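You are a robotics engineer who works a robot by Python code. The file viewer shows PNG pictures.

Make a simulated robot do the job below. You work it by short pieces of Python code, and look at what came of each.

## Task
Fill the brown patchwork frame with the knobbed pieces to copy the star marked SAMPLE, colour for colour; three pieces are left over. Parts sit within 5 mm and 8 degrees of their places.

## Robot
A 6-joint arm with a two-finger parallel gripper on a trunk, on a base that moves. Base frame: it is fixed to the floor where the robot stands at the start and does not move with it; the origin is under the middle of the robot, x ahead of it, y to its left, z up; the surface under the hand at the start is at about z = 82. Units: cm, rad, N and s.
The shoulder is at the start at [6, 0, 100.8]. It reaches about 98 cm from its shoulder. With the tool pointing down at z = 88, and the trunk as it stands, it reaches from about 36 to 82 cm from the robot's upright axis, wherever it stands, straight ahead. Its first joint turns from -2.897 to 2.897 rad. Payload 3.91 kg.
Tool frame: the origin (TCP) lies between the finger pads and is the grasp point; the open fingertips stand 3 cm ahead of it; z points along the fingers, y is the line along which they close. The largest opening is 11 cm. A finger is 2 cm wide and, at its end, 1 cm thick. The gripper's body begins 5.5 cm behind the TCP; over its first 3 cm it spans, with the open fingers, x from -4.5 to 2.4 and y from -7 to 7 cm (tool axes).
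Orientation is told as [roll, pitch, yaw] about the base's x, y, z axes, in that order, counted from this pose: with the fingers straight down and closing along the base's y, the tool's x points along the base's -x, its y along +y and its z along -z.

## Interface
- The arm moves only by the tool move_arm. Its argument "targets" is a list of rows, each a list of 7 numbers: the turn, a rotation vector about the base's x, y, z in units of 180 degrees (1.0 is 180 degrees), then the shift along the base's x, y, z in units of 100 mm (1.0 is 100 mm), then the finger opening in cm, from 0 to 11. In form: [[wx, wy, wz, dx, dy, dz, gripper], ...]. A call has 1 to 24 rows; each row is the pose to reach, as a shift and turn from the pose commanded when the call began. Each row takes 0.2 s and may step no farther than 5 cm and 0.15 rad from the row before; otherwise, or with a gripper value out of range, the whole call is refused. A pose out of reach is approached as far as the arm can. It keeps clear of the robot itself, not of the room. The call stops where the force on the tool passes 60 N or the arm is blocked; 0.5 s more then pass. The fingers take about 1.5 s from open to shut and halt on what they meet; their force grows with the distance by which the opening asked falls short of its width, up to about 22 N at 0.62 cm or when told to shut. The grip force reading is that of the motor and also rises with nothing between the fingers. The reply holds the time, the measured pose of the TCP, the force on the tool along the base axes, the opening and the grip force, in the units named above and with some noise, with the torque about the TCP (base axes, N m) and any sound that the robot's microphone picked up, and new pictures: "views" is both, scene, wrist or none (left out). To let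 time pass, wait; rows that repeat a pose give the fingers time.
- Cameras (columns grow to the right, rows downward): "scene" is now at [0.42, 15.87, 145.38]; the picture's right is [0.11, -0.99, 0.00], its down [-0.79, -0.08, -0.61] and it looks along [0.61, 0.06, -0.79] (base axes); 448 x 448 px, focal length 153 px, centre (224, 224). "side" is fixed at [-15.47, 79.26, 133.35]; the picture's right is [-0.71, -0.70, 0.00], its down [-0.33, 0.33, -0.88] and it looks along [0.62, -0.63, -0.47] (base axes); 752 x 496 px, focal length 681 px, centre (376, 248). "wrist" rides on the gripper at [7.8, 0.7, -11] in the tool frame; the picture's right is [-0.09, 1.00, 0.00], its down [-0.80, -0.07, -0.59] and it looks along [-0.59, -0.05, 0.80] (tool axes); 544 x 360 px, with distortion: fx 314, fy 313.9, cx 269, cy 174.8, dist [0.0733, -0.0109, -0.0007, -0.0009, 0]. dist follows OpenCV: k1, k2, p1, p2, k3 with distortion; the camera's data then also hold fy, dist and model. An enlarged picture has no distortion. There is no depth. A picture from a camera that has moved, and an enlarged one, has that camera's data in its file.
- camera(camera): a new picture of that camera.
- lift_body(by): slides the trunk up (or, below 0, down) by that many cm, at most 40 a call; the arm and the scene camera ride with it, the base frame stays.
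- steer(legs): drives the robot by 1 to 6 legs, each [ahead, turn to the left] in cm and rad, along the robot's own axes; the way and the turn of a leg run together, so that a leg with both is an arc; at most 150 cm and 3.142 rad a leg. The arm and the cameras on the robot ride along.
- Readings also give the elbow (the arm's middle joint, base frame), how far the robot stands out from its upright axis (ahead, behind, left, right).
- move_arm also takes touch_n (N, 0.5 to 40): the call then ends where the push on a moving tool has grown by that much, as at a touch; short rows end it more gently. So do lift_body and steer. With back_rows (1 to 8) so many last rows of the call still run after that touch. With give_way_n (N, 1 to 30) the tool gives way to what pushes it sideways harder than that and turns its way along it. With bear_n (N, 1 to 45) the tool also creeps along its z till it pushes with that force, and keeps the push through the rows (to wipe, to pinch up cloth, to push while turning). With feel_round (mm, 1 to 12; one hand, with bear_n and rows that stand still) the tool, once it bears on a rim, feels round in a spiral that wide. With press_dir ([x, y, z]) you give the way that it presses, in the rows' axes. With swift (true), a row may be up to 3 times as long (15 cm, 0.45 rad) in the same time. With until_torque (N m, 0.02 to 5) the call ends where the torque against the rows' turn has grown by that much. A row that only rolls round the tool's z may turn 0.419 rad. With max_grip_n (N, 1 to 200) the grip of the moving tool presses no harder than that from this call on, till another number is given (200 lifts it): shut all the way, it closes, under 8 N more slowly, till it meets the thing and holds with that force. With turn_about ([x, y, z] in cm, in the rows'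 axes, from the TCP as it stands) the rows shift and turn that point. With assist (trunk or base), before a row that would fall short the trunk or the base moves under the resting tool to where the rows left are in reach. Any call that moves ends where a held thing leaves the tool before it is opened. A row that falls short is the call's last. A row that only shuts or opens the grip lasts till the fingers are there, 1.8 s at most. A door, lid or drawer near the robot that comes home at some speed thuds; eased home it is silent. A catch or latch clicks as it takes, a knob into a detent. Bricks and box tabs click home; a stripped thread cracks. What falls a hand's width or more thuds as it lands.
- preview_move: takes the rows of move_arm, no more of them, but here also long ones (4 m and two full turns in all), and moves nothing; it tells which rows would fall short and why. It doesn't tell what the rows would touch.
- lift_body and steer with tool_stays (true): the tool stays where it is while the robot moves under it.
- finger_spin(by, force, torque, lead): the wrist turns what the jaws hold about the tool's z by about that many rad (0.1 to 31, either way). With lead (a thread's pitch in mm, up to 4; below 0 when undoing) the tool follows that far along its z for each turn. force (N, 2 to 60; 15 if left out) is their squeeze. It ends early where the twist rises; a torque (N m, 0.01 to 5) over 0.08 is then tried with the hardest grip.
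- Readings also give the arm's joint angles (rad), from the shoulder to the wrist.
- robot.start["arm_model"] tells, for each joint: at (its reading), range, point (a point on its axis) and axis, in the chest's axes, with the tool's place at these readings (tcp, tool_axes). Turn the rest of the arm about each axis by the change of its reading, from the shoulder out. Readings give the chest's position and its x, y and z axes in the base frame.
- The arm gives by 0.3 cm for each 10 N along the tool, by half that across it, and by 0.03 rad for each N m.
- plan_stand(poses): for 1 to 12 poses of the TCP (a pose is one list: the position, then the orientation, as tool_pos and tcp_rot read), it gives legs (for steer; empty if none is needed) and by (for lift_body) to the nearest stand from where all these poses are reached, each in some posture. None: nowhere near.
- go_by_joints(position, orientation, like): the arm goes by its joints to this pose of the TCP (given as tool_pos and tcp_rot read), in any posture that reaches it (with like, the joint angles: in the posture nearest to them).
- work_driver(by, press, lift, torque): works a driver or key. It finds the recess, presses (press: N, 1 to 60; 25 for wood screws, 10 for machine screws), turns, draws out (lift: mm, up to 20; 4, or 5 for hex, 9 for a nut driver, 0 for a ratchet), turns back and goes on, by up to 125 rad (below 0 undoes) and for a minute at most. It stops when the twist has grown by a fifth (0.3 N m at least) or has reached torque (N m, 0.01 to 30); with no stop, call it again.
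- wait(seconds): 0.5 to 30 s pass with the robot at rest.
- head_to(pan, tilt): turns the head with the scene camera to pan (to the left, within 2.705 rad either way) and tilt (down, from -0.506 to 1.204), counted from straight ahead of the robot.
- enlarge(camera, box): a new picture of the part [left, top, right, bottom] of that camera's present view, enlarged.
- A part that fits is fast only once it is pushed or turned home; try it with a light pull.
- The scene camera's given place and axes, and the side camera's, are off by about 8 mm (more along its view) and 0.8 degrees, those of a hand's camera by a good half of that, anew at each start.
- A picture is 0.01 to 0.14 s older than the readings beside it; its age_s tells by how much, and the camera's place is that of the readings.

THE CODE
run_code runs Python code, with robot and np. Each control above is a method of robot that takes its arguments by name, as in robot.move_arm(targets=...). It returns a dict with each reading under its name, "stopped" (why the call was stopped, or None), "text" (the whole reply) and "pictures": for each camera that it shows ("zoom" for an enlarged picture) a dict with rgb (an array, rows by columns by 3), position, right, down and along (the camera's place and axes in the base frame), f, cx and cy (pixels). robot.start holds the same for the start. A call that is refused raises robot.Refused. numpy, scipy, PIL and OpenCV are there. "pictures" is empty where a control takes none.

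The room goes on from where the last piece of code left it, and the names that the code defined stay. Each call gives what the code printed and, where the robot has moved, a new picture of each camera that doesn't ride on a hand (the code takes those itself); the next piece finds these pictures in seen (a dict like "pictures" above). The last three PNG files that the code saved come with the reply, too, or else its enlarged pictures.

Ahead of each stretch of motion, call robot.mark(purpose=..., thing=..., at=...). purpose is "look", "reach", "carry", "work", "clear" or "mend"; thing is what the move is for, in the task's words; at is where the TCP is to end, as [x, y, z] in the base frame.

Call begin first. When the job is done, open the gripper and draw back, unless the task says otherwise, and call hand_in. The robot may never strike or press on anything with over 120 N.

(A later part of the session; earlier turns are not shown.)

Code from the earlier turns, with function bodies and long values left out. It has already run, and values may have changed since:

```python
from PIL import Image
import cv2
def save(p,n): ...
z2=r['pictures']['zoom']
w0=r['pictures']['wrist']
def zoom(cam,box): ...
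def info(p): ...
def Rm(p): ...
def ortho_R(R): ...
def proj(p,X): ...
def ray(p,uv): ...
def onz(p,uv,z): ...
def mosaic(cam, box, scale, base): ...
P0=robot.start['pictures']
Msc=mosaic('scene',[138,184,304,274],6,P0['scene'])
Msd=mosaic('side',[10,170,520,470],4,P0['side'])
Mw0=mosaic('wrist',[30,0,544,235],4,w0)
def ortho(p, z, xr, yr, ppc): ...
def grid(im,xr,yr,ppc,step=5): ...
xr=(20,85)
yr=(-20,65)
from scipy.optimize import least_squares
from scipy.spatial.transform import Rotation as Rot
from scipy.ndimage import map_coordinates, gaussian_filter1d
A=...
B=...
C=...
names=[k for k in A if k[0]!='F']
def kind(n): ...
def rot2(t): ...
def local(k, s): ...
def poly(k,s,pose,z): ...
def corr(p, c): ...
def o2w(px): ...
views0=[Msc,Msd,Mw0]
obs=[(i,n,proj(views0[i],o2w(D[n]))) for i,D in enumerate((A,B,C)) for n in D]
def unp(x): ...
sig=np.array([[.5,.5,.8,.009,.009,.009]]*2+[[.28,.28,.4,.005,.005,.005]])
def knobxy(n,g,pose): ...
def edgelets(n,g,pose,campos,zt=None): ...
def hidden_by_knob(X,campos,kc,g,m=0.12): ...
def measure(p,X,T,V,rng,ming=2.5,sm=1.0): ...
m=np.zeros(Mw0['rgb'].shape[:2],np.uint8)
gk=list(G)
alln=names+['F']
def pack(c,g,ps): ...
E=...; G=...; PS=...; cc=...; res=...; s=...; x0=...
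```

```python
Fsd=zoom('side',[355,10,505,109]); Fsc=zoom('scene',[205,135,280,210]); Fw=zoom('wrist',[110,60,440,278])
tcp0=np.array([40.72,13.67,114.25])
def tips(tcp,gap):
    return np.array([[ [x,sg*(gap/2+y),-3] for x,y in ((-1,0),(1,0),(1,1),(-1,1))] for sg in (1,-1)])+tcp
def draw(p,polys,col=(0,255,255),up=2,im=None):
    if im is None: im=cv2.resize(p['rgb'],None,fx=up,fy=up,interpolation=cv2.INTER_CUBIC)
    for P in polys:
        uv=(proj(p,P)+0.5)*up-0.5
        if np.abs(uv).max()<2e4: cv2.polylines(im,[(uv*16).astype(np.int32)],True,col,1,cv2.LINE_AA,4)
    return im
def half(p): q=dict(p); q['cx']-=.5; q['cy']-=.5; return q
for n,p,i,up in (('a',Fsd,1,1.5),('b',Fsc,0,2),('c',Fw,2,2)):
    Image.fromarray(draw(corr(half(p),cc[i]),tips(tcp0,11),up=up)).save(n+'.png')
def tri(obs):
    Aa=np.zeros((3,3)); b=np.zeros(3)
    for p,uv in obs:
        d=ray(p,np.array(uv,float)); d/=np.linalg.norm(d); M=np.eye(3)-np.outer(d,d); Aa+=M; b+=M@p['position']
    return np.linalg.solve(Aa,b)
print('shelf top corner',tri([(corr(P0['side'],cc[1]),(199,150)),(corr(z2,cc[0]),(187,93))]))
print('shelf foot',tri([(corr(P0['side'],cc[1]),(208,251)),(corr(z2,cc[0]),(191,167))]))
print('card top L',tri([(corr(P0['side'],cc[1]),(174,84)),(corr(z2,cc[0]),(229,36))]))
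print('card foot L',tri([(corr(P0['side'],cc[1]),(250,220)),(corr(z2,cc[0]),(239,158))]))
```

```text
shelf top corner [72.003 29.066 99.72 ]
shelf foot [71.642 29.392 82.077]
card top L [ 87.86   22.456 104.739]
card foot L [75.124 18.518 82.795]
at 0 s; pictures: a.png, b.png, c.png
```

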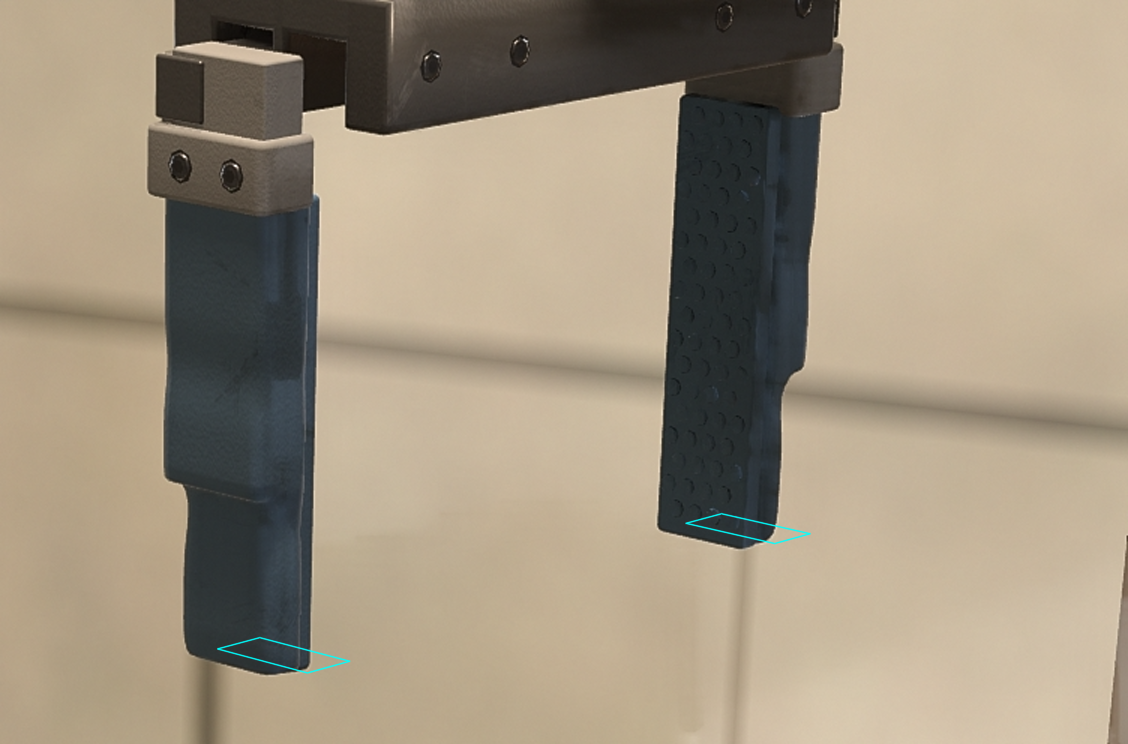

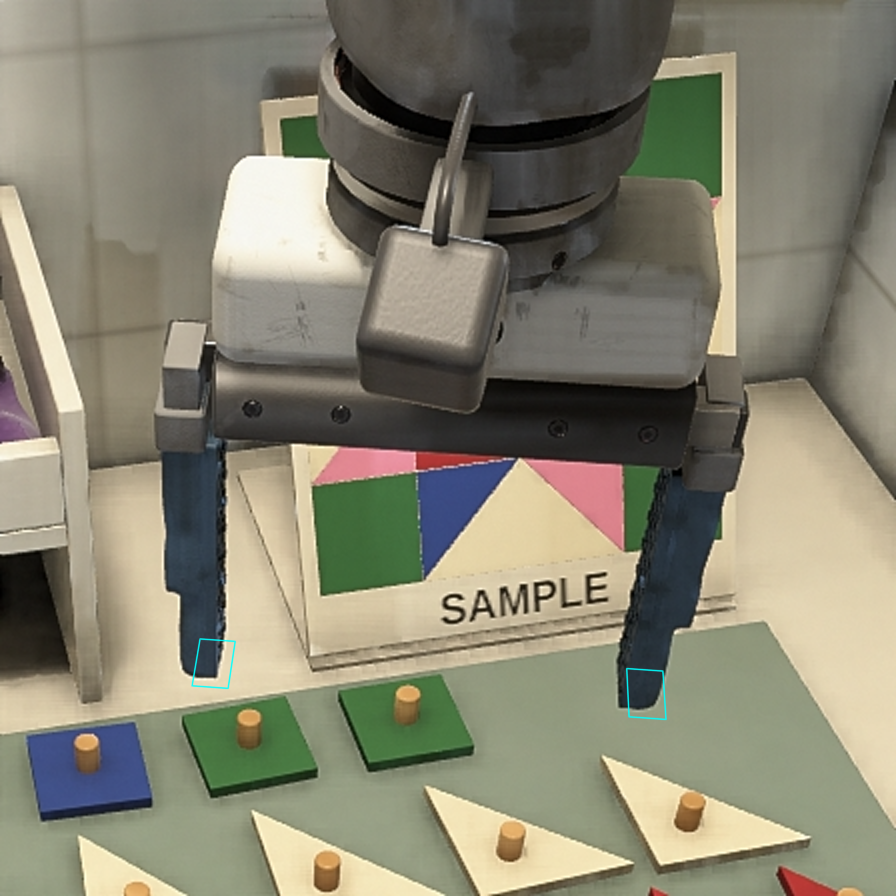

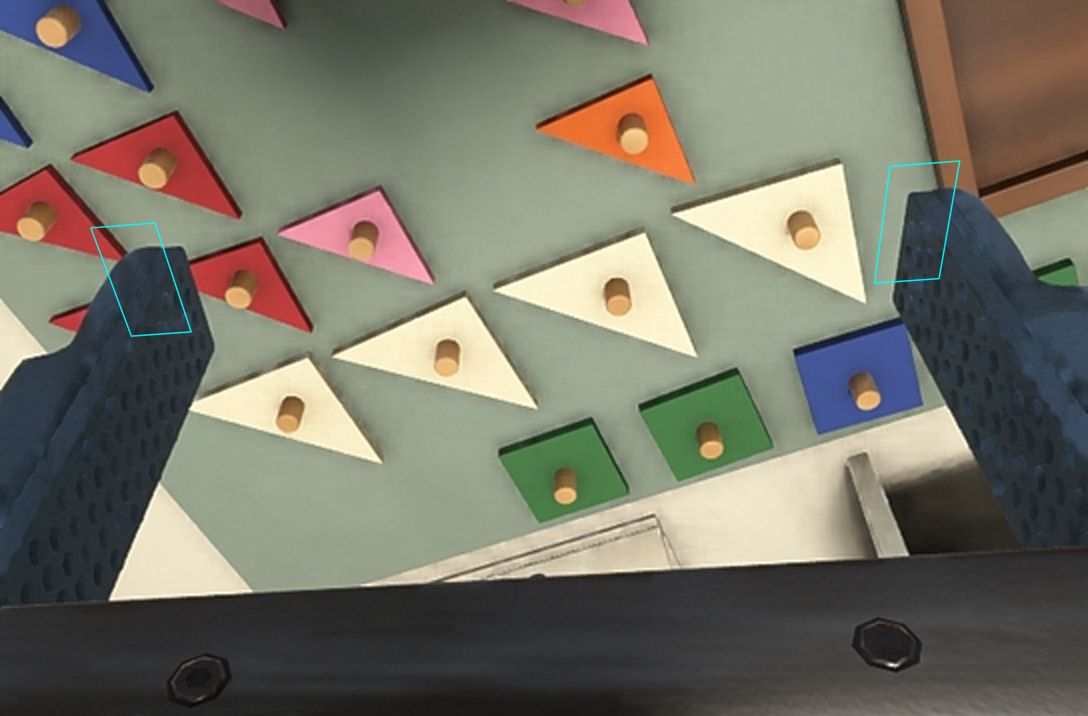

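```python
def dn(uv,up): return (np.array(uv,float)+.5)/up-.5
PT=[(1,half(Fsd),[(-1,5.5),(1,-5.5),(-1,-5.5)],dn([(311,668),(656,530),(746,550)],1.5),3.0),
    (0,half(Fsc),[(-1,5.5),(-1,-5.5)],dn([(217,679),(618,709)],2),1.5),
    (2,half(Fw),[(-1,-5.5),(1,-5.5),(-1,5.5),(1,5.5)],dn([(183,244),(216,351),(908,188),(892,300)],2),2.0)]
VW=[(0,Msc,None),(1,Msd,None),(2,Mw0,None)]   # (camera index, view, names seen at their first places)
def bundle(rngs,fixed={}):
    global cc,G,PS,E
    for rng in rngs:
        E=[]
        for vi,(i,v,nm) in enumerate(VW):
            cv=corr(v,cc[i])
            for n in (nm or alln):
                X,T,V,tag=edgelets(n,G,PS[n],cv['position'])
                for n2 in names:
                    if np.linalg.norm(PS[n2][:2]-PS[n][:2])>12 and n!='F': continue
                    h=hidden_by_knob(X,cv['position'],np.r_[knobxy(n2,G,PS[n2]),G['zt']],G)
                    if n2==n: h&=np.isin(tag,['top','bot'])
                    V=V&~h
                ok,mm,nn=measure(cv,X,T,V,(rng if vi==len(VW)-1 else 2)*[1,1.7,1.7][i])
                if ok.sum(): E.append((vi,n,ok,mm[ok],nn[ok],tag[ok]))
        def res(x,head=False):
            c,g,ps=unp(x); cv=[corr(v,c[i]) for i,v,_ in VW]; r=[(c/sig).ravel(),np.array([(g[k]-fixed[k])/0.003 for k in fixed])]
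            for i,p,xy,uv,sg in PT: r.append((proj(corr(p,c[i]),np.c_[xy,np.full(len(xy),-3.)]+tcp0)-uv).ravel()/sg)
            if head: return len(np.concatenate(r))
            for vi,n,ok,mm,nn,tg in E:
                X=edgelets(n,g,ps[n],cv[vi]['position'])[0][ok]
                e=((proj(cv[vi],X)-mm)*nn).sum(1)/([.5,.7,.7][VW[vi][0]]*(max(1,rng/2) if vi==len(VW)-1 else 1)); r.append(np.sign(e)*np.sqrt(np.log1p(e*e))*0.5)
            return np.concatenate(r)
        def jac(x):
            r0=res(x); J=np.zeros((len(r0),len(x))); ng=18+len(gk)
            own=np.r_[np.full(res(x,True),-1),np.concatenate([np.full(len(e[3]),alln.index(e[1])) for e in E])]
            for j in range(ng):
                y=x.copy(); y[j]+=1e-6; J[:,j]=(res(y)-r0)/1e-6
            for j in range(3):
                y=x.copy(); y[ng+j::3]+=1e-6; d=(res(y)-r0)/1e-6; a=np.where(own>=0)[0]; J[a,ng+3*own[a]+j]=d[a]
            return J
        s=least_squares(res,pack(cc,G,PS),jac=jac,x_scale='jac',max_nfev=30); cc,G,PS=unp(s.x)
    print(len(s.fun),np.std(s.fun),s.fun[:res(s.x,True)]); print(cc,{k:round(float(v),3) for k,v in G.items()})
bundle([2,2])
print(PS['F'],PS['G3'],PS['Y'])
U=5.5
def slot(t,k):
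    # knob place and turn in the frame's axes, with a small bias toward the rim; and the free side to come in from
    r=U*(1-np.sqrt(.5)); rc=r*np.sqrt(2); e=0.035
    p,th,fr={'G':((1.5*U+e,1.5*U+e),0,(-.15,-.15)),'C':((2*U-rc+e,0),np.pi/4,(-.17,0)),'P':((U+r+e,U-r+e/2),0,(-.22,-.09)),'B':((U+r+e,-U+r-e/2),np.pi/2,(-.22,.09)),'R':((U-r+e,U-r+e),-np.pi/2,(-.1,-.1)),'Y':((0,0),np.pi/4,(0,0))}[t]
    Rk=rot2(k*np.pi/2); return Rk@np.array(p),th+k*np.pi/2,Rk@np.array(fr)
def f2w(p,F=None): F=PS['F'] if F is None else F; return F[:2]+rot2(F[2])@np.asarray(p)
for nm,xy in [(n,knobxy(n,G,PS[n])) for n in ('Y','G1','G4','B2','B4')]+[('slot',f2w(slot('G',k)[0])) for k in range(4)]:
    d=(np.r_[xy,87]-tcp0)/10
    print(nm,xy,robot.preview_move(targets=[[0,0,0.32/np.pi,*d,3]])['text'])
```

```text
4661 0.1865435935337582 [ 1.476  0.078  0.608 -0.118  0.882  0.404 -0.201 -0.676  0.428  0.335  0.676 -0.538 -1.135 -1.623 -1.093  0.065 -0.288 -0.266  0.688  0.052 -0.288
 -0.327 -0.507 -0.235 -0.104  0.454 -0.094 -0.265 -0.173 -0.114  0.087 -0.383 -0.173 -0.179 -0.255  0.248]
[[ 0.738  0.039  0.487 -0.001  0.008  0.004]
 [-0.1   -0.338  0.343  0.003  0.006 -0.005]
 [-0.318 -0.455 -0.437  0.    -0.001 -0.001]] {'zt': 83.93, 'zf': 84.591, 'T': 5.281, 'C': 7.567, 'S': 5.35, 'Y': 7.61, 'FI': 21.904, 'FO': 24.494, 'th': 0.643, 'zfl': 83.878, 'kr': 0.582, 'kh': 1.568, 'koT': 0.203, 'koC': 0.295}
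[40.634 38.701  0.322] [67.06  20.426  0.375] [54.888 52.868  0.283]
Y [54.888 52.868] every row is in reach
G1 [59.546 42.949] every row is in reach
G4 [69.561 12.922] every row is in reach
B2 [35.781 18.852] every row is in reach
B4 [ 45.792 -11.168] every row is in reach
slot [45.871 49.183] every row is in reach
slot [30.153 43.938] every row is in reach
slot [35.397 28.22 ] every row is in reach
slot [51.116 33.465] every row is in reach
at 0 s; pictures: scene, side
```

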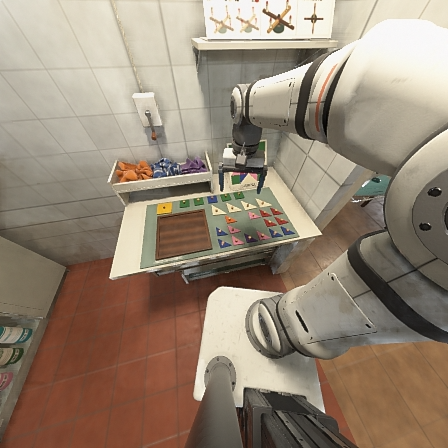

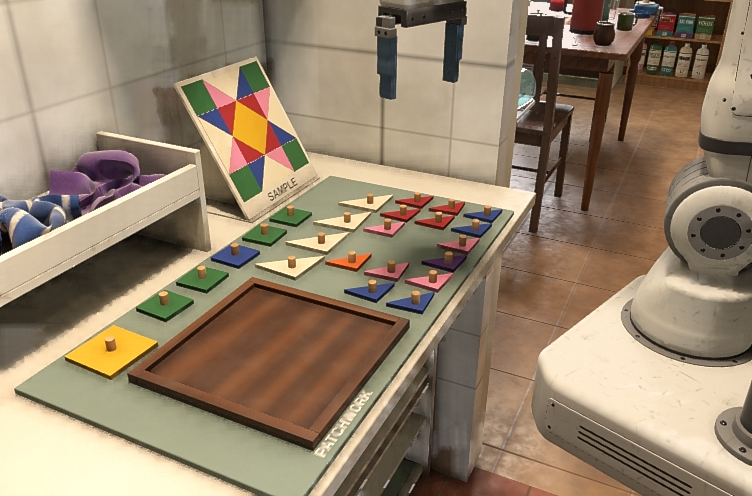

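```python
cmd=dict(p=tcp0.copy(),yaw=0.0,g=11.0); LOG=[]
def send(rows,**kw):
    """rows: absolute x,y,z,yaw,grip"""
    rows=np.array(rows,float)
    t=[[0,0,(r[3]-cmd['yaw'])/np.pi,*((r[:3]-cmd['p'])/10),r[4]] for r in rows]
    r=robot.move_arm(targets=[[float(v) for v in q] for q in t],**kw)
    cmd.update(p=rows[-1,:3].copy(),yaw=rows[-1,3],g=rows[-1,4]); LOG.append((dict(cmd),{k:v for k,v in r.items() if k!='pictures'}))
    print('t',r['time'],'cmd',cmd['p'],round(cmd['yaw'],3),'| pos',r['tool_pos'],r['tcp_rot'],'F',r['force'],'gap',r['finger_gap'],r['gripper_force'],'STOP '+str(r['stopped']) if r['stopped'] else '')
    return r
def ss(t): t=np.clip(t,0,1); return t*t*(3-2*t)
k=knobxy('G4',G,PS['G4']); end=np.r_[k,91.0]
N=16; rows=[]
for t in np.arange(1,N+1)/N:
    xy=tcp0[:2]+(k-tcp0[:2])*ss(t/0.92); rows.append([*xy,tcp0[2]+(91-tcp0[2])*ss(t),0.335*ss(t),11+(3-11)*min(1,t*1.5)])
robot.mark(purpose='reach',thing='green square',at=[float(k[0]),float(k[1]),87.1])
r=send(rows,views='wrist'); print(r['text']); w1=r['pictures']['wrist']; print(info(w1)); save(w1,'a.png')
w1b=robot.camera(camera='wrist')['pictures']['wrist']; print(info(w1b))
```

```text
t 3.6 cmd [69.561 12.922 91.   ] 0.335 | pos [69.57, 13.07, 90.9] [0.001, -0.002, 0.334] F [0.3, 0.0, -0.3] gap 3.0 0.0 
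time: 3.6
tool_pos: [69.57, 13.07, 90.9]
tcp_rot: [0.001, -0.002, 0.334]
force: [0.3, 0.0, -0.3]
moment: [0.02, 0.0, -0.02]
finger_gap: 3.0
gripper_force: 0.0
joint angles: [-0.202, 0.78, 0.0, 1.311, 0.002, 1.049, -0.133]
elbow: [36.18, 6.21, 126.48]
joints allow a turn about the tool's z of: [3.142, -2.793]
trunk travel left (down, up): [-43.3, 17.7]
robot x, y, heading: [-0.3, 0.15, -0.001]
stands out: [74.5, 26.0, 26.3, 26.3]
chest position: [-0.05, 0.04, 100.92]
chest axes: [[1.0, 0.0, -0.0001], [0.0, 1.0, -0.0001], [0.0001, 0.0001, 1.0]]
head pan, tilt: [0.106, 0.916]
{'position': array([ 61.91,  11.14, 102.04]), 'right': array([-0.244,  0.97 ,  0.002]), 'down': array([0.778, 0.195, 0.597]), 'along': array([ 0.578,  0.147, -0.803]), 'f': 314.0, 'cx': 269.0, 'cy': 174.8, 'fy': 313.9, 'dist': array([ 0.073, -0.011, -0.001, -0.001,  0.   ]), 'model': 'radial', 'age_s': 0.021}
{'position': array([ 61.91,  11.14, 102.04]), 'right': array([-0.244,  0.97 ,  0.002]), 'down': array([0.778, 0.195, 0.597]), 'along': array([ 0.578,  0.147, -0.803]), 'f': 314.0, 'cx': 269.0, 'cy': 174.8, 'fy': 313.9, 'dist': array([ 0.073, -0.011, -0.001, -0.001,  0.   ]), 'model': 'radial', 'age_s': 0.021}
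at 4 s; pictures: scene, side, a.png
```

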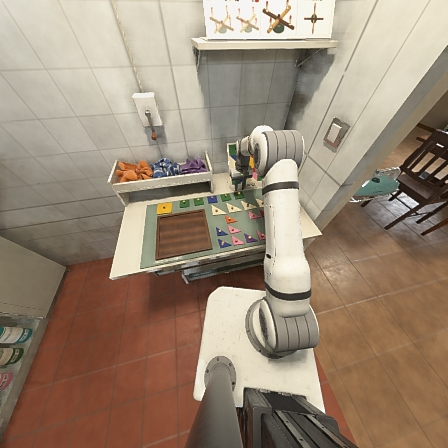

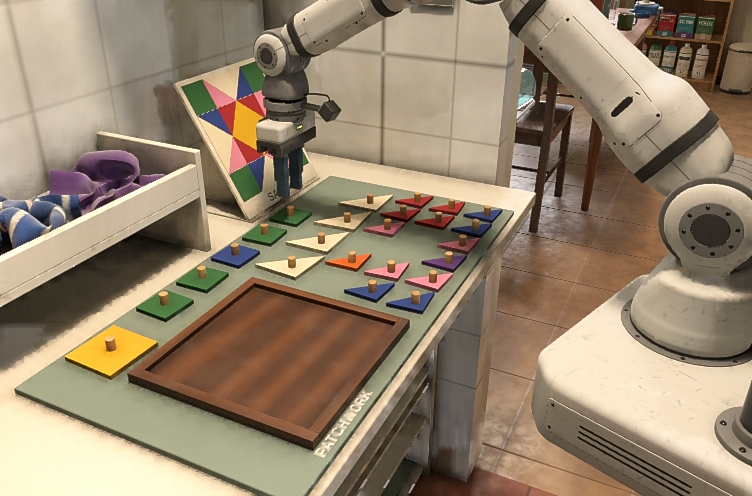

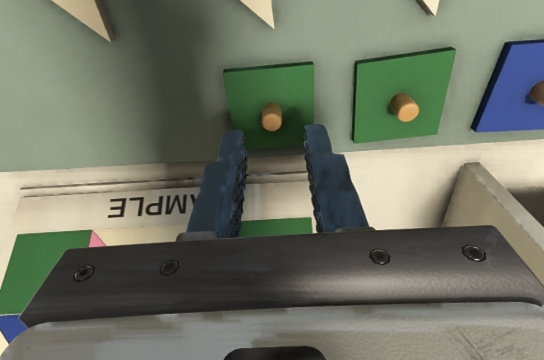

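```python
def gmask(p,base,gap):
    m=np.zeros(p['rgb'].shape[:2],np.uint8); d=(gap-3)/2
    L=[(218-20*d,126),(247-20*d,124),(252-20*d,165),(246-30*d,245),(170-30*d,245),(183-30*d,220),(201-24*d,162),(214-22*d,155)]
    Rr=[(300+20*d,120),(330+20*d,120),(336+22*d,150),(350+24*d,153),(385+30*d,235),(314+30*d,240),(300+20*d,175)]
    body=[(0,290),(50,244),(270,230),(544,215),(544,360),(0,360)]
    for pl in (L,Rr,body):
        uv=proj(p,base['position']+ray(base,np.array(pl,float))*10); cv2.fillPoly(m,[uv.astype(np.int32)],1)
    return m>0
Mw1=mosaic('wrist',[0,0,544,230],3,w1); Mw1['mask']=gmask(Mw1,w1,3)
VW.append((2,Mw1,['G4','G3','BS','C2','C3','C4']))
def overlay(p,ci,nm,up=1):
    cv=corr(p,cc[ci]); return draw(cv,[poly(kind(n),G[kind(n)],PS[n],G['zt']) for n in nm],up=up)
im=overlay(Mw1,2,names); im[Mw1['mask']]//=2; Image.fromarray(im).resize((1088,460)).save('a.png')
Fsd2=zoom('side',[210,70,400,230]); save(Fsd2,'b.png')
```

```text
at 4 s; pictures: a.png, b.png
```

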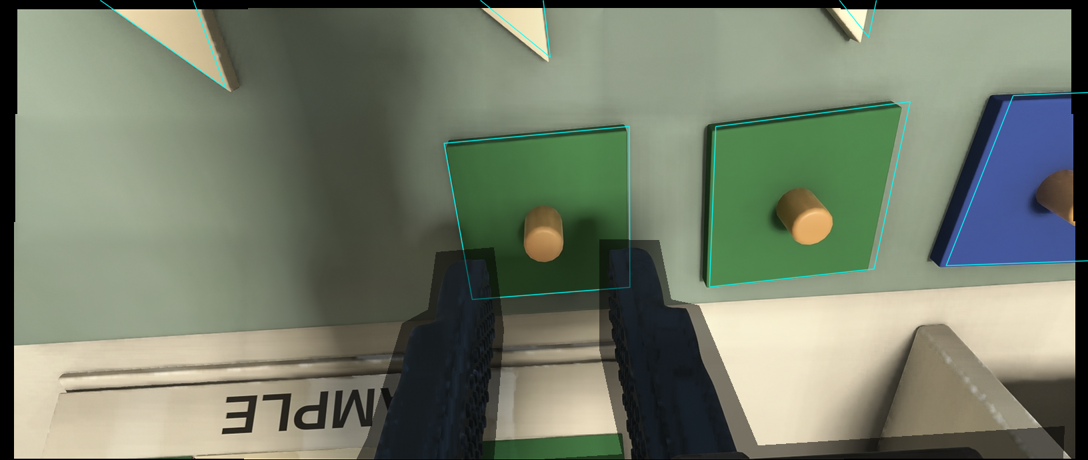

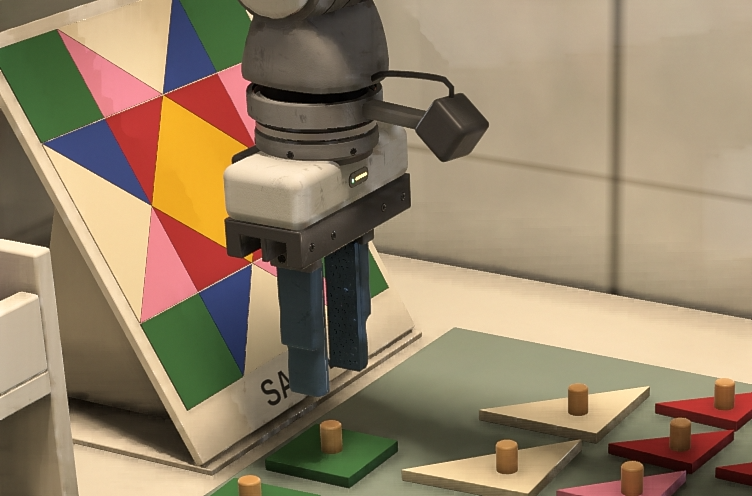

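```python
def toolpts(tcp,yaw,xy): return np.c_[np.array(xy)@rot2(yaw).T,np.full(len(xy),-3.)]+tcp
PT=[(i,p,toolpts(np.array([40.77,13.70,114.28]),0,xy),uv,sg*1.5) for i,p,xy,uv,sg in PT]
tcp1=np.array([69.51,13.04,91.04])
PT.append((1,half(Fsd2),toolpts(tcp1,0.334,[(-1,1.5),(1,-1.5),(-1,-1.5)]),np.array([(329,393),(329,366),(360,371)],float),1.5))
CP=[(3,'G4',[2,3],np.array([(447,147),(626,129)])*1.5),(3,'G3',[0,1,2,3],np.array([(869,269),(708,287),(716,129),(901,105)])*1.5),(3,'BS',[1,2],np.array([(939,266),(1006,100)])*1.5),(3,'C4',[0],np.array([(231,92)])*1.5),(3,'C2',[0],np.array([(861,41)])*1.5)]
def bundle(rngs,fixed={},cp=[]):
    global cc,G,PS,E
    for rng in rngs:
        E=[]
        for vi,(i,v,nm) in enumerate(VW):
            if cp and vi==len(VW)-1: continue
            cv=corr(v,cc[i])
            for n in (nm or alln):
                X,T,V,tag=edgelets(n,G,PS[n],cv['position'])
                for n2 in names:
                    if np.linalg.norm(PS[n2][:2]-PS[n][:2])>12 and n!='F': continue
                    h=hidden_by_knob(X,cv['position'],np.r_[knobxy(n2,G,PS[n2]),G['zt']],G)
                    if n2==n: h&=np.isin(tag,['top','bot'])
                    V=V&~h
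                ok,mm,nn=measure(cv,X,T,V,(rng if vi==len(VW)-1 else 2)*[1,1.7,1.7][i])
                if ok.sum(): E.append((vi,n,ok,mm[ok],nn[ok],tag[ok]))
        def res(x,head=False):
            c,g,ps=unp(x); cv=[corr(v,c[i]) for i,v,_ in VW]; r=[(c/sig).ravel(),np.array([(g[k]-fixed[k])/0.003 for k in fixed])]
            for i,p,X,uv,sg in PT: r.append((proj(corr(p,c[i]),X)-uv).ravel()/sg)
            if head: return len(np.concatenate(r))
            for vi,n,ok,mm,nn,tg in E:
                X=edgelets(n,g,ps[n],cv[vi]['position'])[0][ok]
                e=((proj(cv[vi],X)-mm)*nn).sum(1)/([.5,.7,.7][VW[vi][0]]*(max(1,rng/2) if vi==len(VW)-1 else 1)); r.append(np.sign(e)*np.sqrt(np.log1p(e*e))*0.5)
            for vi,n,ix,uv in cp: r.append((proj(cv[vi],poly(kind(n),g[kind(n)],ps[n],g['zt'])[ix])-uv).ravel()/1.5)
            return np.concatenate(r)
        def jac(x):
            r0=res(x); J=np.zeros((len(r0),len(x))); ng=18+len(gk)
            own=np.r_[np.full(res(x,True),-1),np.concatenate([np.full(len(e[3]),alln.index(e[1])) for e in E]+[np.full(2*len(c[2]),alln.index(c[1])) for c in cp])]
            for j in range(ng):
                y=x.copy(); y[j]+=1e-6; J[:,j]=(res(y)-r0)/1e-6
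            for j in range(3):
                y=x.copy(); y[ng+j::3]+=1e-6; d=(res(y)-r0)/1e-6; a=np.where(own>=0)[0]; J[a,ng+3*own[a]+j]=d[a]
            return J
        s=least_squares(res,pack(cc,G,PS),jac=jac,x_scale='jac',max_nfev=30); cc,G,PS=unp(s.x)
    print(len(s.fun),np.std(s.fun),s.fun[:res(s.x,True)]); print(cc,{k:round(float(v),3) for k,v in G.items()})
bundle([2],cp=CP); bundle([3,2])
print(PS['F'],PS['G4'],PS['Y'])
im=overlay(Mw1,2,names); Image.fromarray(im).resize((1088,460)).save('a.png')
```

```text
4687 0.20745866271398625 [ 1.539  0.095  0.074 -0.269  0.73   0.244 -0.137 -0.293 -0.463  0.323  0.569 -0.67  -1.163 -1.186 -1.375  0.614 -0.046 -0.593  0.349 -0.642 -0.57
 -0.632 -0.84  -0.588  0.149 -0.107 -0.581 -0.529  0.574 -0.248  0.609 -0.5   -0.343 -0.014 -0.387  0.147  1.43  -0.652 -0.13   0.292 -0.134  1.108]
[[ 0.769  0.048  0.059 -0.002  0.007  0.002]
 [-0.068 -0.147 -0.37   0.003  0.005 -0.006]
 [-0.326 -0.332 -0.55   0.003 -0.    -0.003]] {'zt': 83.678, 'zf': 84.348, 'T': 5.324, 'C': 7.614, 'S': 5.381, 'Y': 7.662, 'FI': 22.08, 'FO': 24.686, 'th': 0.65, 'zfl': 83.628, 'kr': 0.587, 'kh': 1.581, 'koT': 0.203, 'koC': 0.294}
4829 0.19426234713261456 [ 1.5    0.129  0.007 -0.251  0.758  0.288 -0.221 -0.268 -0.583  0.32   0.607 -0.641 -1.171 -1.219 -1.422  0.538 -0.087 -0.507  0.4   -0.586 -0.612
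 -0.57  -0.892 -0.53   0.168 -0.079 -0.659 -0.54   0.69  -0.164  0.723 -0.446 -0.362  0.028 -0.394  0.164  1.571 -0.709 -0.011  0.25  -0.025  1.058]
[[ 0.75   0.064  0.006 -0.002  0.007  0.003]
 [-0.111 -0.134 -0.466  0.003  0.005 -0.006]
 [-0.328 -0.341 -0.569  0.003 -0.    -0.003]] {'zt': 83.652, 'zf': 84.322, 'T': 5.331, 'C': 7.63, 'S': 5.392, 'Y': 7.672, 'FI': 22.105, 'FO': 24.715, 'th': 0.649, 'zfl': 83.602, 'kr': 0.589, 'kh': 1.582, 'koT': 0.203, 'koC': 0.295}
[40.601 38.957  0.323] [69.807 12.975  0.338] [54.961 53.275  0.284]
at 4 s; pictures: a.png
```

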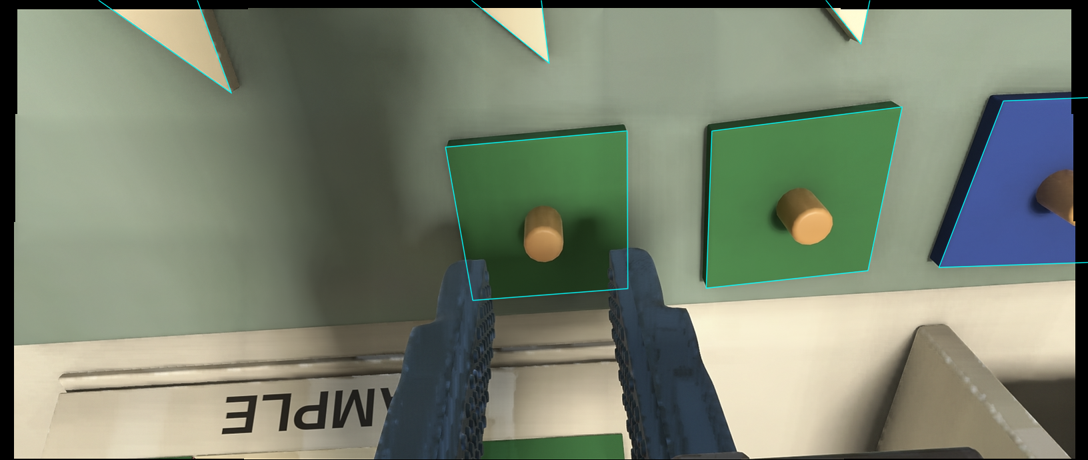

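```python
OFF=np.array([-0.03,0.10,0.04])   # true minus commanded
k=knobxy('G4',G,PS['G4']); tg=np.r_[k,86.95]-OFF; p0=cmd['p'].copy()
robot.mark(purpose='reach',thing='green square',at=[float(v) for v in tg])
rows=[[*(p0[:2]+(tg-p0)[:2]*a),p0[2]+(tg-p0)[2]*b,0.335,g] for a,b,g in ((.7,.3,2.6),(1,.7,2.6),(1,.93,2.6),(1,1,2.6))]+[[*tg,0.335,0.0]]
r=send(rows,views='wrist'); w2=r['pictures']['wrist']; print(info(w2)); save(w2,'a.png')
Z2=zoom('wrist',[180,50,360,170]); save(Z2,'b.png')
Fsd3=zoom('side',[240,160,340,240]); save(Fsd3,'c.png')
```

```text
t 5.5 cmd [69.837 12.875 86.91 ] 0.335 | pos [69.87, 12.93, 86.76] [0.001, -0.002, 0.334] F [0.0, 0.2, 0.3] gap 1.1 21.9 
{'position': array([62.25, 11.04, 97.8 ]), 'right': array([-0.245,  0.97 ,  0.002]), 'down': array([0.779, 0.195, 0.596]), 'along': array([ 0.578,  0.148, -0.803]), 'f': 314.0, 'cx': 269.0, 'cy': 174.8, 'fy': 313.9, 'dist': array([ 0.073, -0.011, -0.001, -0.001,  0.   ]), 'model': 'radial', 'age_s': 0.023}
at 6 s; pictures: scene, side, a.png, b.png, c.png
```

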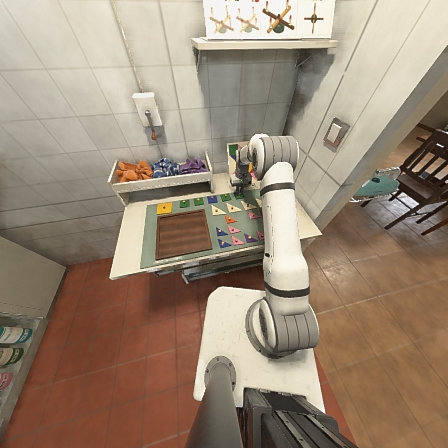

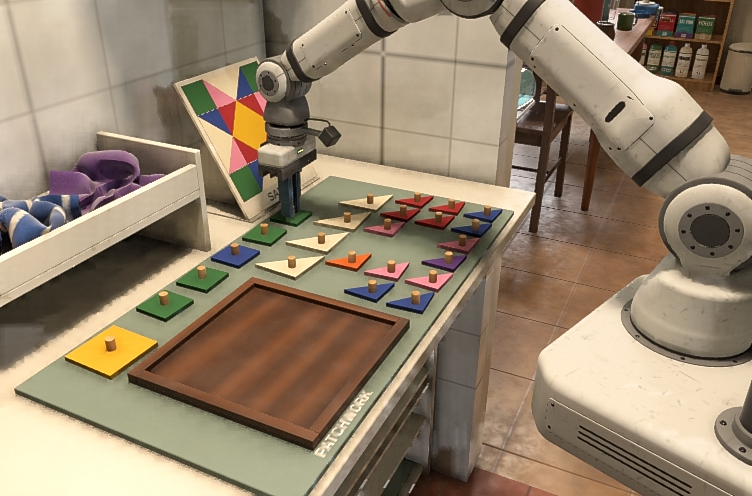

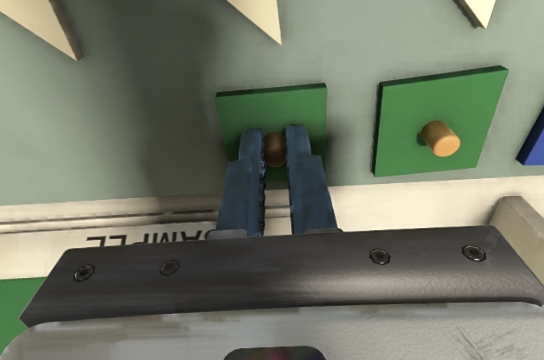

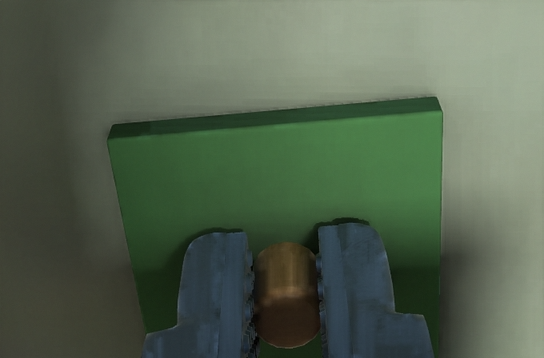

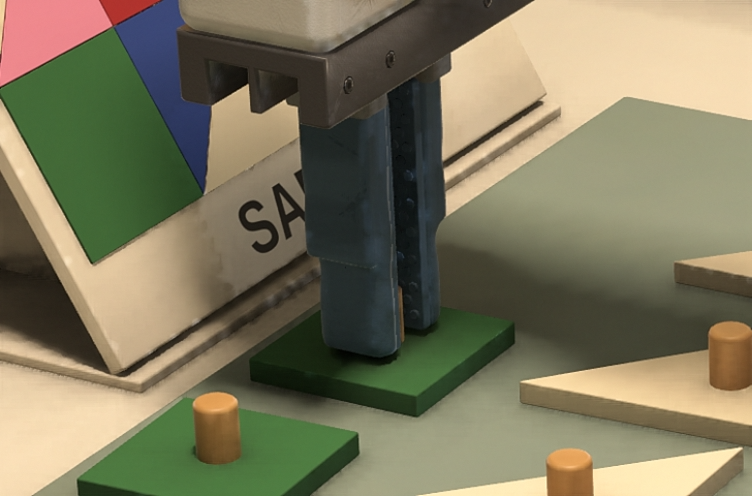

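```python
PS0={n:PS[n].copy() for n in PS}; ZT={n:G['zt'] for n in names}; placed=[]
def snap(gap,scale=2.5):
    w=robot.camera(camera='wrist')['pictures']['wrist']
    M=mosaic('wrist',[0,0,544,235],scale,w); M['mask']=gmask(M,w,gap)
    M['mask']|=cv2.dilate((M['rgb'].max(2)==0).astype(np.uint8),np.ones((15,15),np.uint8))>0
    M['raw']=w; return M
def wcorr(p,d):
    # world shift and world turn about the camera
    q=dict(p); q['position']=p['position']+d[:3]; R=Rm(p)@Rot.from_rotvec(d[3:6]).as_matrix().T; q['right'],q['down'],q['along']=R; return q
def inpoly(q,P,m):
    c=P.mean(0); ins=np.ones(len(q),bool)
    for i in range(len(P)):
        a,b=P[i,:2],P[(i+1)%len(P),:2]; t=(b-a)/np.linalg.norm(b-a); no=np.array([t[1],-t[0]]); no*=np.sign(no@(a-c[:2])); ins&=((q[:,:2]-a)@no)<m
    return ins
def occl(n,X,tag,cp,ps,zts):
    h=np.zeros(len(X),bool); d=cp-X
    at=lambda z: X+d*((z-X[:,2])/d[:,2])[:,None]
    for n2 in names:
        if n!='F' and np.linalg.norm(ps[n2][:2]-ps[n][:2])>16: continue
        hk=hidden_by_knob(X,cp,np.r_[knobxy(n2,G,ps[n2]),zts[n2]],G)&(X[:,2]<zts[n2]+G['kh'])
        if n2==n: h|=hk&np.isin(tag,['top','bot']); continue
        h|=hk; P=poly(kind(n2),G[kind(n2)],ps[n2],0)
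        for z in (zts[n2],zts[n2]-G['th']): h|=(X[:,2]<z-0.2)&inpoly(at(z),P,0.15)
    ring=inpoly(at(G['zf']),poly('FO',G['FO'],ps['F'],0),.1)&~inpoly(at(G['zf']),poly('FI',G['FI'],ps['F'],0),-.12)
    if n!='F': h|=ring&(X[:,2]<G['zf'])
    return h
def rob(e): return np.sign(e)*np.sqrt(np.log1p(e*e))
def fitcam(M,static,rngs=(9,4,3),verbose=True,d0=None):
    base=corr(M,cc[2]); d=np.zeros(6) if d0 is None else d0
    for rng in rngs:
        cv=wcorr(base,d); Xs=[];ms=[];ns=[]
        for n in static:
            X,T,V,tag=edgelets(n,G,PS[n],cv['position'],ZT.get(n)); 
            uv=proj(cv,X); 
            if not ((uv>0).all(1)&(uv[:,0]<M['rgb'].shape[1])&(uv[:,1]<M['rgb'].shape[0])).any(): continue
            V=V&~occl(n,X,tag,cv['position'],PS,ZT)&~np.isin(tag,['kt','kb'])
            ok,mm,nn=measure(cv,X,T,V,rng); Xs.append(X[ok]);ms.append(mm[ok]);ns.append(nn[ok])
        Xs,ms,ns=map(np.concatenate,(Xs,ms,ns)); sc=max(.7,rng/4)
        f=lambda d: np.r_[rob(((proj(wcorr(base,d),Xs)-ms)*ns).sum(1)/sc)*.5,d/[.15,.15,.15,.003,.003,.005]]
        s=least_squares(f,d,x_scale=[1,1,1,.05,.05,.05]); d=s.x
    e=((proj(wcorr(base,d),Xs)-ms)*ns).sum(1)
    if verbose: print(' cam d',d[:3],d[3:]*1000,'n',len(e),'med',round(float(np.median(abs(e))),2))
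    return wcorr(base,d),d
def fitpiece(cv,n,pose,zt,rngs=(10,5,3),zs=0.1,tilt=0.004,verbose=True,tags=('top','bot','ks')):
    x=np.r_[pose,zt,0,0]; x0=x.copy(); cp=cv['position']
    def pts(x):
        X,T,V,tag=edgelets(n,G,x[:3],cp,x[3]); c=np.r_[knobxy(n,G,x[:3]),x[3]]
        return (X-c)@Rot.from_rotvec([x[4],x[5],0]).as_matrix().T+c,T,V,tag
    for rng in rngs:
        X,T,V,tag=pts(x); ps=dict(PS); ps[n]=x[:3]; z=dict(ZT); z[n]=x[3]
        V=V&~occl(n,X,tag,cp,ps,z)&np.isin(tag,tags)
        ok,mm,nn=measure(cv,X,T,V,rng,ming=1.5); sc=max(.7,rng/4)
        f=lambda x: np.r_[rob(((proj(cv,pts(x)[0][ok])-mm[ok])*nn[ok]).sum(1)/sc)*.6,(x-x0)/[.4,.4,.1,zs,tilt,tilt]]
        s=least_squares(f,x,x_scale=[1,1,.2,1,.2,.2]); x=s.x
    e=((proj(cv,pts(x)[0][ok])-mm[ok])*nn[ok]).sum(1); sd=np.sqrt(np.diag(np.linalg.inv(s.jac.T@s.jac)))
    q=dict(n=int(ok.sum()),med=float(np.median(abs(e))) if len(e) else 9,inl=float(np.mean(abs(e)<1)) if len(e) else 0,sd=sd)
    if verbose: print(' ',n,x,'change',(x-x0)[:4],'n',q['n'],'med %.2f inl %.2f'%(q['med'],q['inl']),'sd',sd[:4])
    return x,q
def show(cv,fn='a.png',extra=[]):
    im=draw(cv,[poly(kind(n),G[kind(n)],PS[n],ZT[n]) for n in names if np.linalg.norm(PS[n][:2]-cv['position'][:2])<35 and (np.r_[PS[n][:2],84]-cv['position'])@cv['along']>8]+extra,up=1)
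    X,T,V,tag=edgelets('F',G,PS['F'],cv['position'])
    for u in proj(cv,X[V&((X-cv['position'])@cv['along']>5)]):
        if abs(u).max()<5000: cv2.circle(im,(int(u[0]*16),int(u[1]*16)),24,(0,255,255),-1,cv2.LINE_AA,4)
    Image.fromarray(im).resize((1088,470),Image.LANCZOS).save(fn)
M=snap(1.1); cv,d=fitcam(M,['G3','BS','C2','C3','C4']); x,q=fitpiece(cv,'G4',PS['G4'],G['zt']); Mg=M; cvg=cv; xg=x
show(cv)
```

```text
cam d [-0.051 -0.097  0.102] [-0.497 -0.165 -0.394] n 94 med 0.11
  G4 [69.843 12.866  0.338 83.655  0.    -0.   ] change [ 0.035 -0.109  0.     0.003] n 35 med 0.18 inl 1.00 sd [0.015 0.009 0.004 0.035]
at 6 s; pictures: a.png
```

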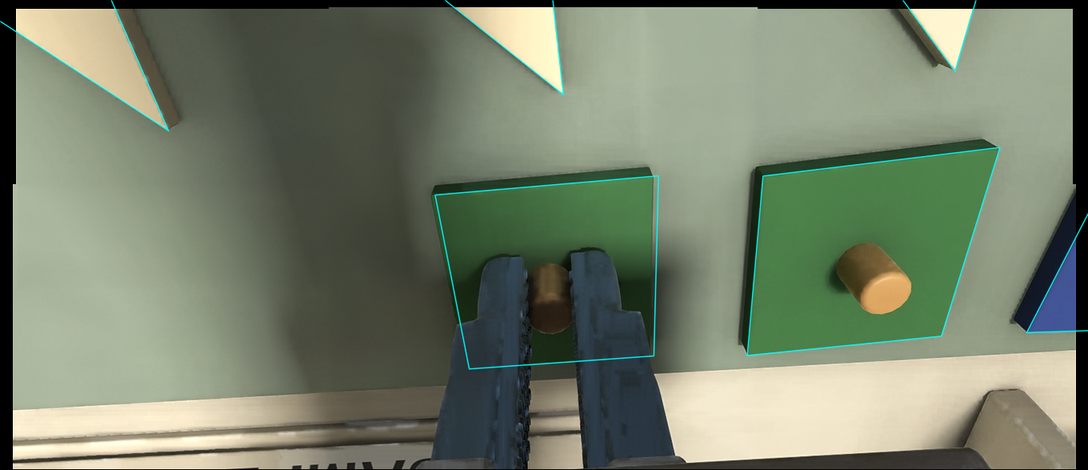

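```python
def trap(t,a=0.3):
    t=np.clip(t,0,1); v=1/(1-a)
    return np.where(t<a,v*t*t/(2*a),np.where(t>1-a,1-v*(1-t)**2/(2*a),v*(t-a/2)))
def arc(p1,yaw1,g,zc,extra=0):
    p0=cmd['p']; y0=cmd['yaw']; p1=np.asarray(p1,float); D=np.linalg.norm((p1-p0)[:2]); dy=yaw1-y0
    Nx=int(np.ceil(max(D/0.7/4.6,abs(dy)/0.7/0.145,5))); Nx=min(Nx,20-extra); N=Nx+4
    rows=[]
    for i in range(1,N+1):
        s=float(trap((i-1.8)/Nx))
        z=p0[2]+(zc-p0[2])*ss(i/3.2)+(p1[2]-zc)*ss((i-(N-3.4))/3.4)+1.0*np.sin(np.pi*s)
        rows.append([*(p0[:2]+(p1-p0)[:2]*s),z,y0+dy*s,g])
    rows=np.array(rows); st=np.diff(np.r_[[np.r_[p0,y0,g]],rows],axis=0)
    swift=bool(np.linalg.norm(st[:,:3],axis=1).max()>4.98 or abs(st[:,3]).max()>0.149)
    return rows.tolist(),swift
def wrap(a,m=2*np.pi): return (a+m/2)%m-m/2
ZG=86.92; DZ=0.6
def target(t,k):
    p,th,fr=slot(t,k); F=PS['F']; return f2w(p),th+F[2],rot2(F[2])@fr
HELD={}
def carry(n,k,x,turn=None,hov=1.2):
    t=n[0]; p,th,fr=target(t,k)
    dth=wrap(th-x[2],np.pi/2 if t in 'GY' else 2*np.pi)
    if turn is not None: dth=turn+wrap(dth-turn,np.pi/2 if t in 'GY' else 2*np.pi)
    off=rot2(dth)@(knobxy(n,G,x[:3])-cmd['p'][:2])
    end=np.r_[p+fr-off,cmd['p'][2]+DZ+hov]
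    robot.mark(purpose='carry',thing=WORD[t],at=[float(p[0]),float(p[1]),float(cmd['p'][2]+DZ)])
    rows,sw=arc(end,cmd['yaw']+dth,0.0,91.7)
    r=send(rows,**({'swift':True} if sw else {}))
    th2=x[2]+dth; pose=np.r_[p+fr-knobxy(n,G,[0,0,th2]),th2]
    PS[n]=pose; ZT[n]=G['zt']+DZ+hov; HELD.update(n=n,k=k)
    return r
WORD=dict(G='green square',C='cream triangle',P='pink triangle',B='blue triangle',R='red triangle',Y='yellow square')
def lookheld(fn='a.png',zs=0.08):
    n=HELD['n']; M=snap(1.1); cv,d=fitcam(M,[m for m in alln if m!=n]); x,q=fitpiece(cv,n,PS[n],ZT[n],zs=zs)
    PS[n]=x[:3].copy(); ZT[n]=x[3]; show(cv,fn); HELD.update(x=x,q=q,cv=cv,M=M)
    rel=cv['position']-cmd['p']; rel[:2]=rot2(-cmd['yaw'])@rel[:2]
    print(' cam-cmd (hand axes)',rel,'knob-cmd',knobxy(n,G,x[:3])-cmd['p'][:2],'dz',round(cmd['p'][2]-x[3],3))
    HIST.append(dict(cmd=dict(cmd),M=M,cv=cv,x=x,n=n,PS={m:PS[m].copy() for m in PS},ZT=dict(ZT)))
    return x
HIST=[]
rel=cvg['position']-cmd['p']; rel[:2]=rot2(-cmd['yaw'])@rel[:2]; print(rel)
r=carry('G4',3,xg); x=lookheld()
```

```text
[-8.488  0.414 11.244]
t 8.6 cmd [50.894 33.836 88.71 ] 0.32 | pos [50.74, 33.89, 88.58] [-0.004, 0.002, 0.318] F [1.2, -0.5, -0.2] gap 1.1 22.1 
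 cam d [-0.067 -0.053  0.172] [ 0.054 -0.315  1.777] n 165 med 0.19
  G4 [50.886 33.8    0.324 85.419  0.    -0.   ] change [-0.013 -0.028  0.001 -0.033] n 35 med 0.22 inl 1.00 sd [0.015 0.009 0.004 0.036]
 cam-cmd (hand axes) [-8.449  0.488 11.259] knob-cmd [-0.007 -0.037] dz 3.291
at 9 s; pictures: scene, side, a.png
```

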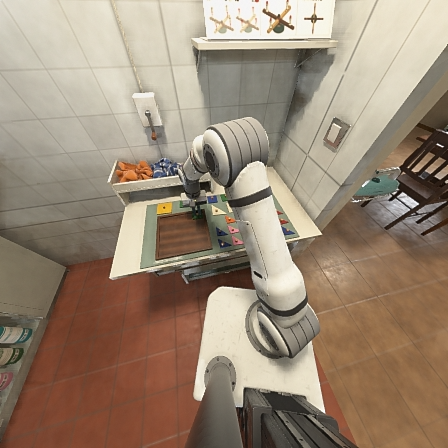

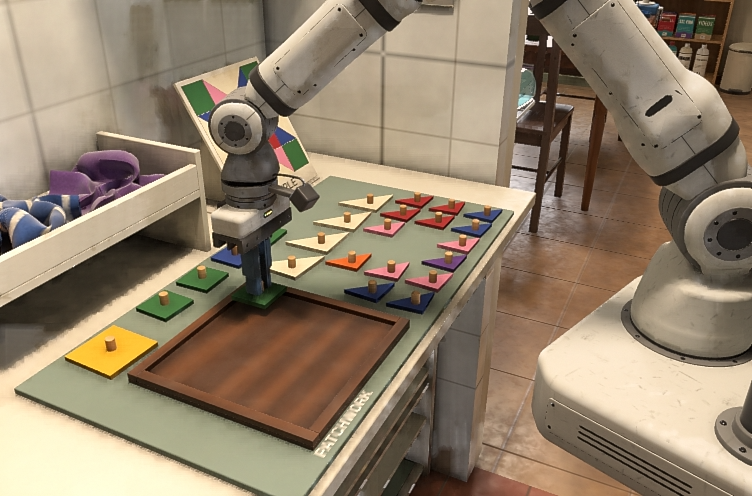

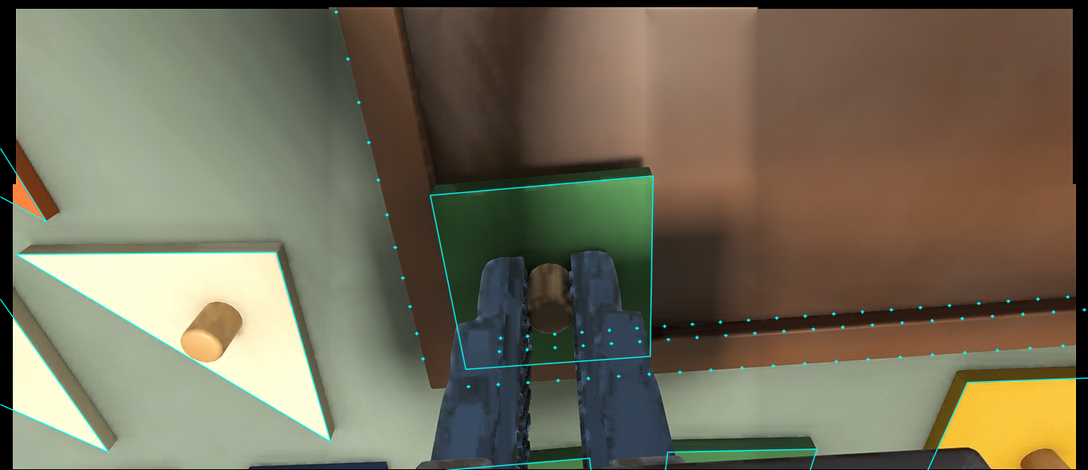

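```python
ZP=G['zt']+DZ
def lower(adj=(0,0),dth=0):
    n,k,x=HELD['n'],HELD['k'],HELD['x']; p,th,fr=target(n[0],k); p=p+rot2(PS['F'][2])@np.array(adj,float); th+=dth
    dxy=p-knobxy(n,G,x[:3]); da=wrap(th-x[2],np.pi/2); e=cmd['p'][:2]+dxy; y=cmd['yaw']+da; z=ZG+DZ-0.01
    assert np.linalg.norm(dxy+fr)<0.3 and abs(da)<0.06,(dxy,da)
    robot.mark(purpose='carry',thing=WORD[n[0]],at=[float(e[0]),float(e[1]),float(z)])
    r=send([[*(e+fr),z+0.65,y,0],[*(e+fr),z+0.2,y,0],[*(e+fr*0.3),z+0.08,y,0],[*e,z,y,0]])
    th2=x[2]+da; PS[n]=np.r_[p-knobxy(n,G,[0,0,th2]),th2]; ZT[n]=ZP
    return r
SL={}
def err(n):
    p,th,fr=target(n[0],SL[n]); return np.r_[rot2(-PS['F'][2])@(knobxy(n,G,PS[n])-p)*10,np.degrees(wrap(PS[n][2]-th,np.pi/2))]
SL['G4']=3
r=lower(); x=lookheld(); print('err mm,deg',err('G4'))
```

```text
t 9.8 cmd [51.096 33.77  87.51 ] 0.319 | pos [51.0, 33.81, 87.44] [-0.002, 0.004, 0.318] F [-2.4, 0.1, 0.2] gap 1.1 22.2 
 cam d [-0.001 -0.067  0.148] [ 0.362 -0.87   0.236] n 144 med 0.3
  G4 [51.148 33.734  0.324 84.251  0.    -0.   ] change [ 0.059  0.001  0.001 -0.001] n 27 med 0.16 inl 1.00 sd [0.026 0.023 0.005 0.079]
 cam-cmd (hand axes) [-8.399  0.425 11.396] knob-cmd [ 0.051 -0.036] dz 3.259
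err mm,deg [ 0.562 -0.175  0.066]
at 10 s; pictures: scene, side, a.png
```

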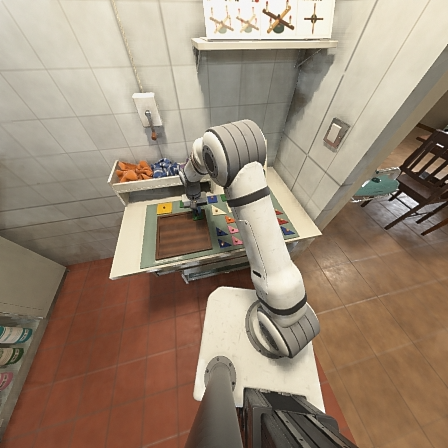

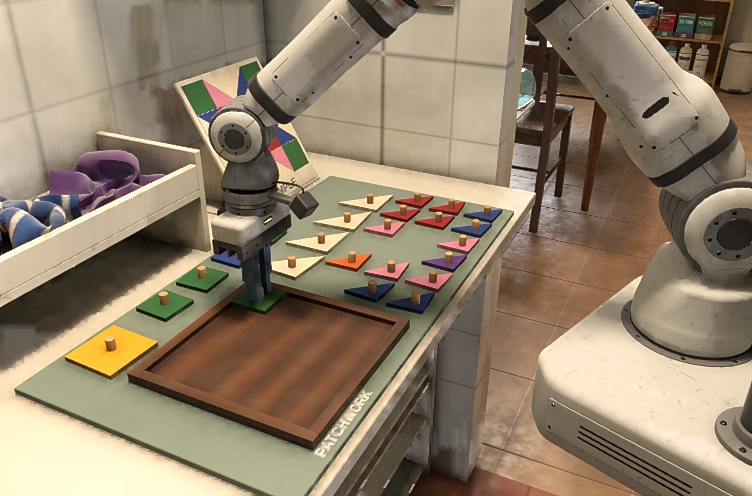

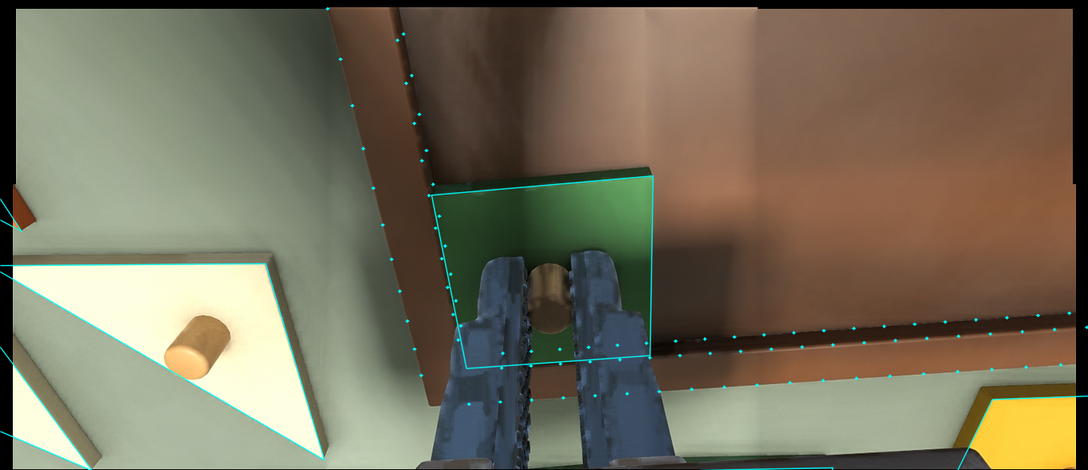

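```python
def sideview(xy,hw=62):
    u=proj(corr(P0['side'],cc[1]),np.r_[xy,84.5]); return corr(half(zoom('side',[u[0]-hw,u[1]-hw*.66,u[0]+hw,u[1]+hw*.66])),cc[1])
sv=sideview(PS['G4'][:2]); 
Image.fromarray(draw(sv,[poly('S',G['S'],PS['G4'],ZP),poly('S',G['S'],PS['G4'],G['zfl']),poly('FI',G['FI'],PS['F'],G['zf']),poly('FI',G['FI'],PS['F'],G['zfl']),poly('C',G['C'],PS['C1'],G['zt'])],up=1.5)).save('a.png')
save(sv,'b.png')
M=HELD['M']; print(M['age_s'])
for st in (['F'],['C1','C2','O','Y'],['F','C1','C2','O','Y']):
    cv,d=fitcam(M,st); rel=cv['position']-cmd['p']; rel[:2]=rot2(-cmd['yaw'])@rel[:2]; print(rel)
```

```text
0.039
 cam d [ 0.059 -0.055  0.084] [-0.696 -0.798 -0.567] n 62 med 0.22
[-8.339  0.417 11.332]
 cam d [-0.015 -0.009  0.151] [-1.059 -1.223 -1.137] n 81 med 0.12
[-8.395  0.484 11.399]
 cam d [-0.001 -0.067  0.148] [ 0.362 -0.87   0.236] n 144 med 0.3
[-8.399  0.425 11.396]
at 10 s; pictures: a.png, b.png
```

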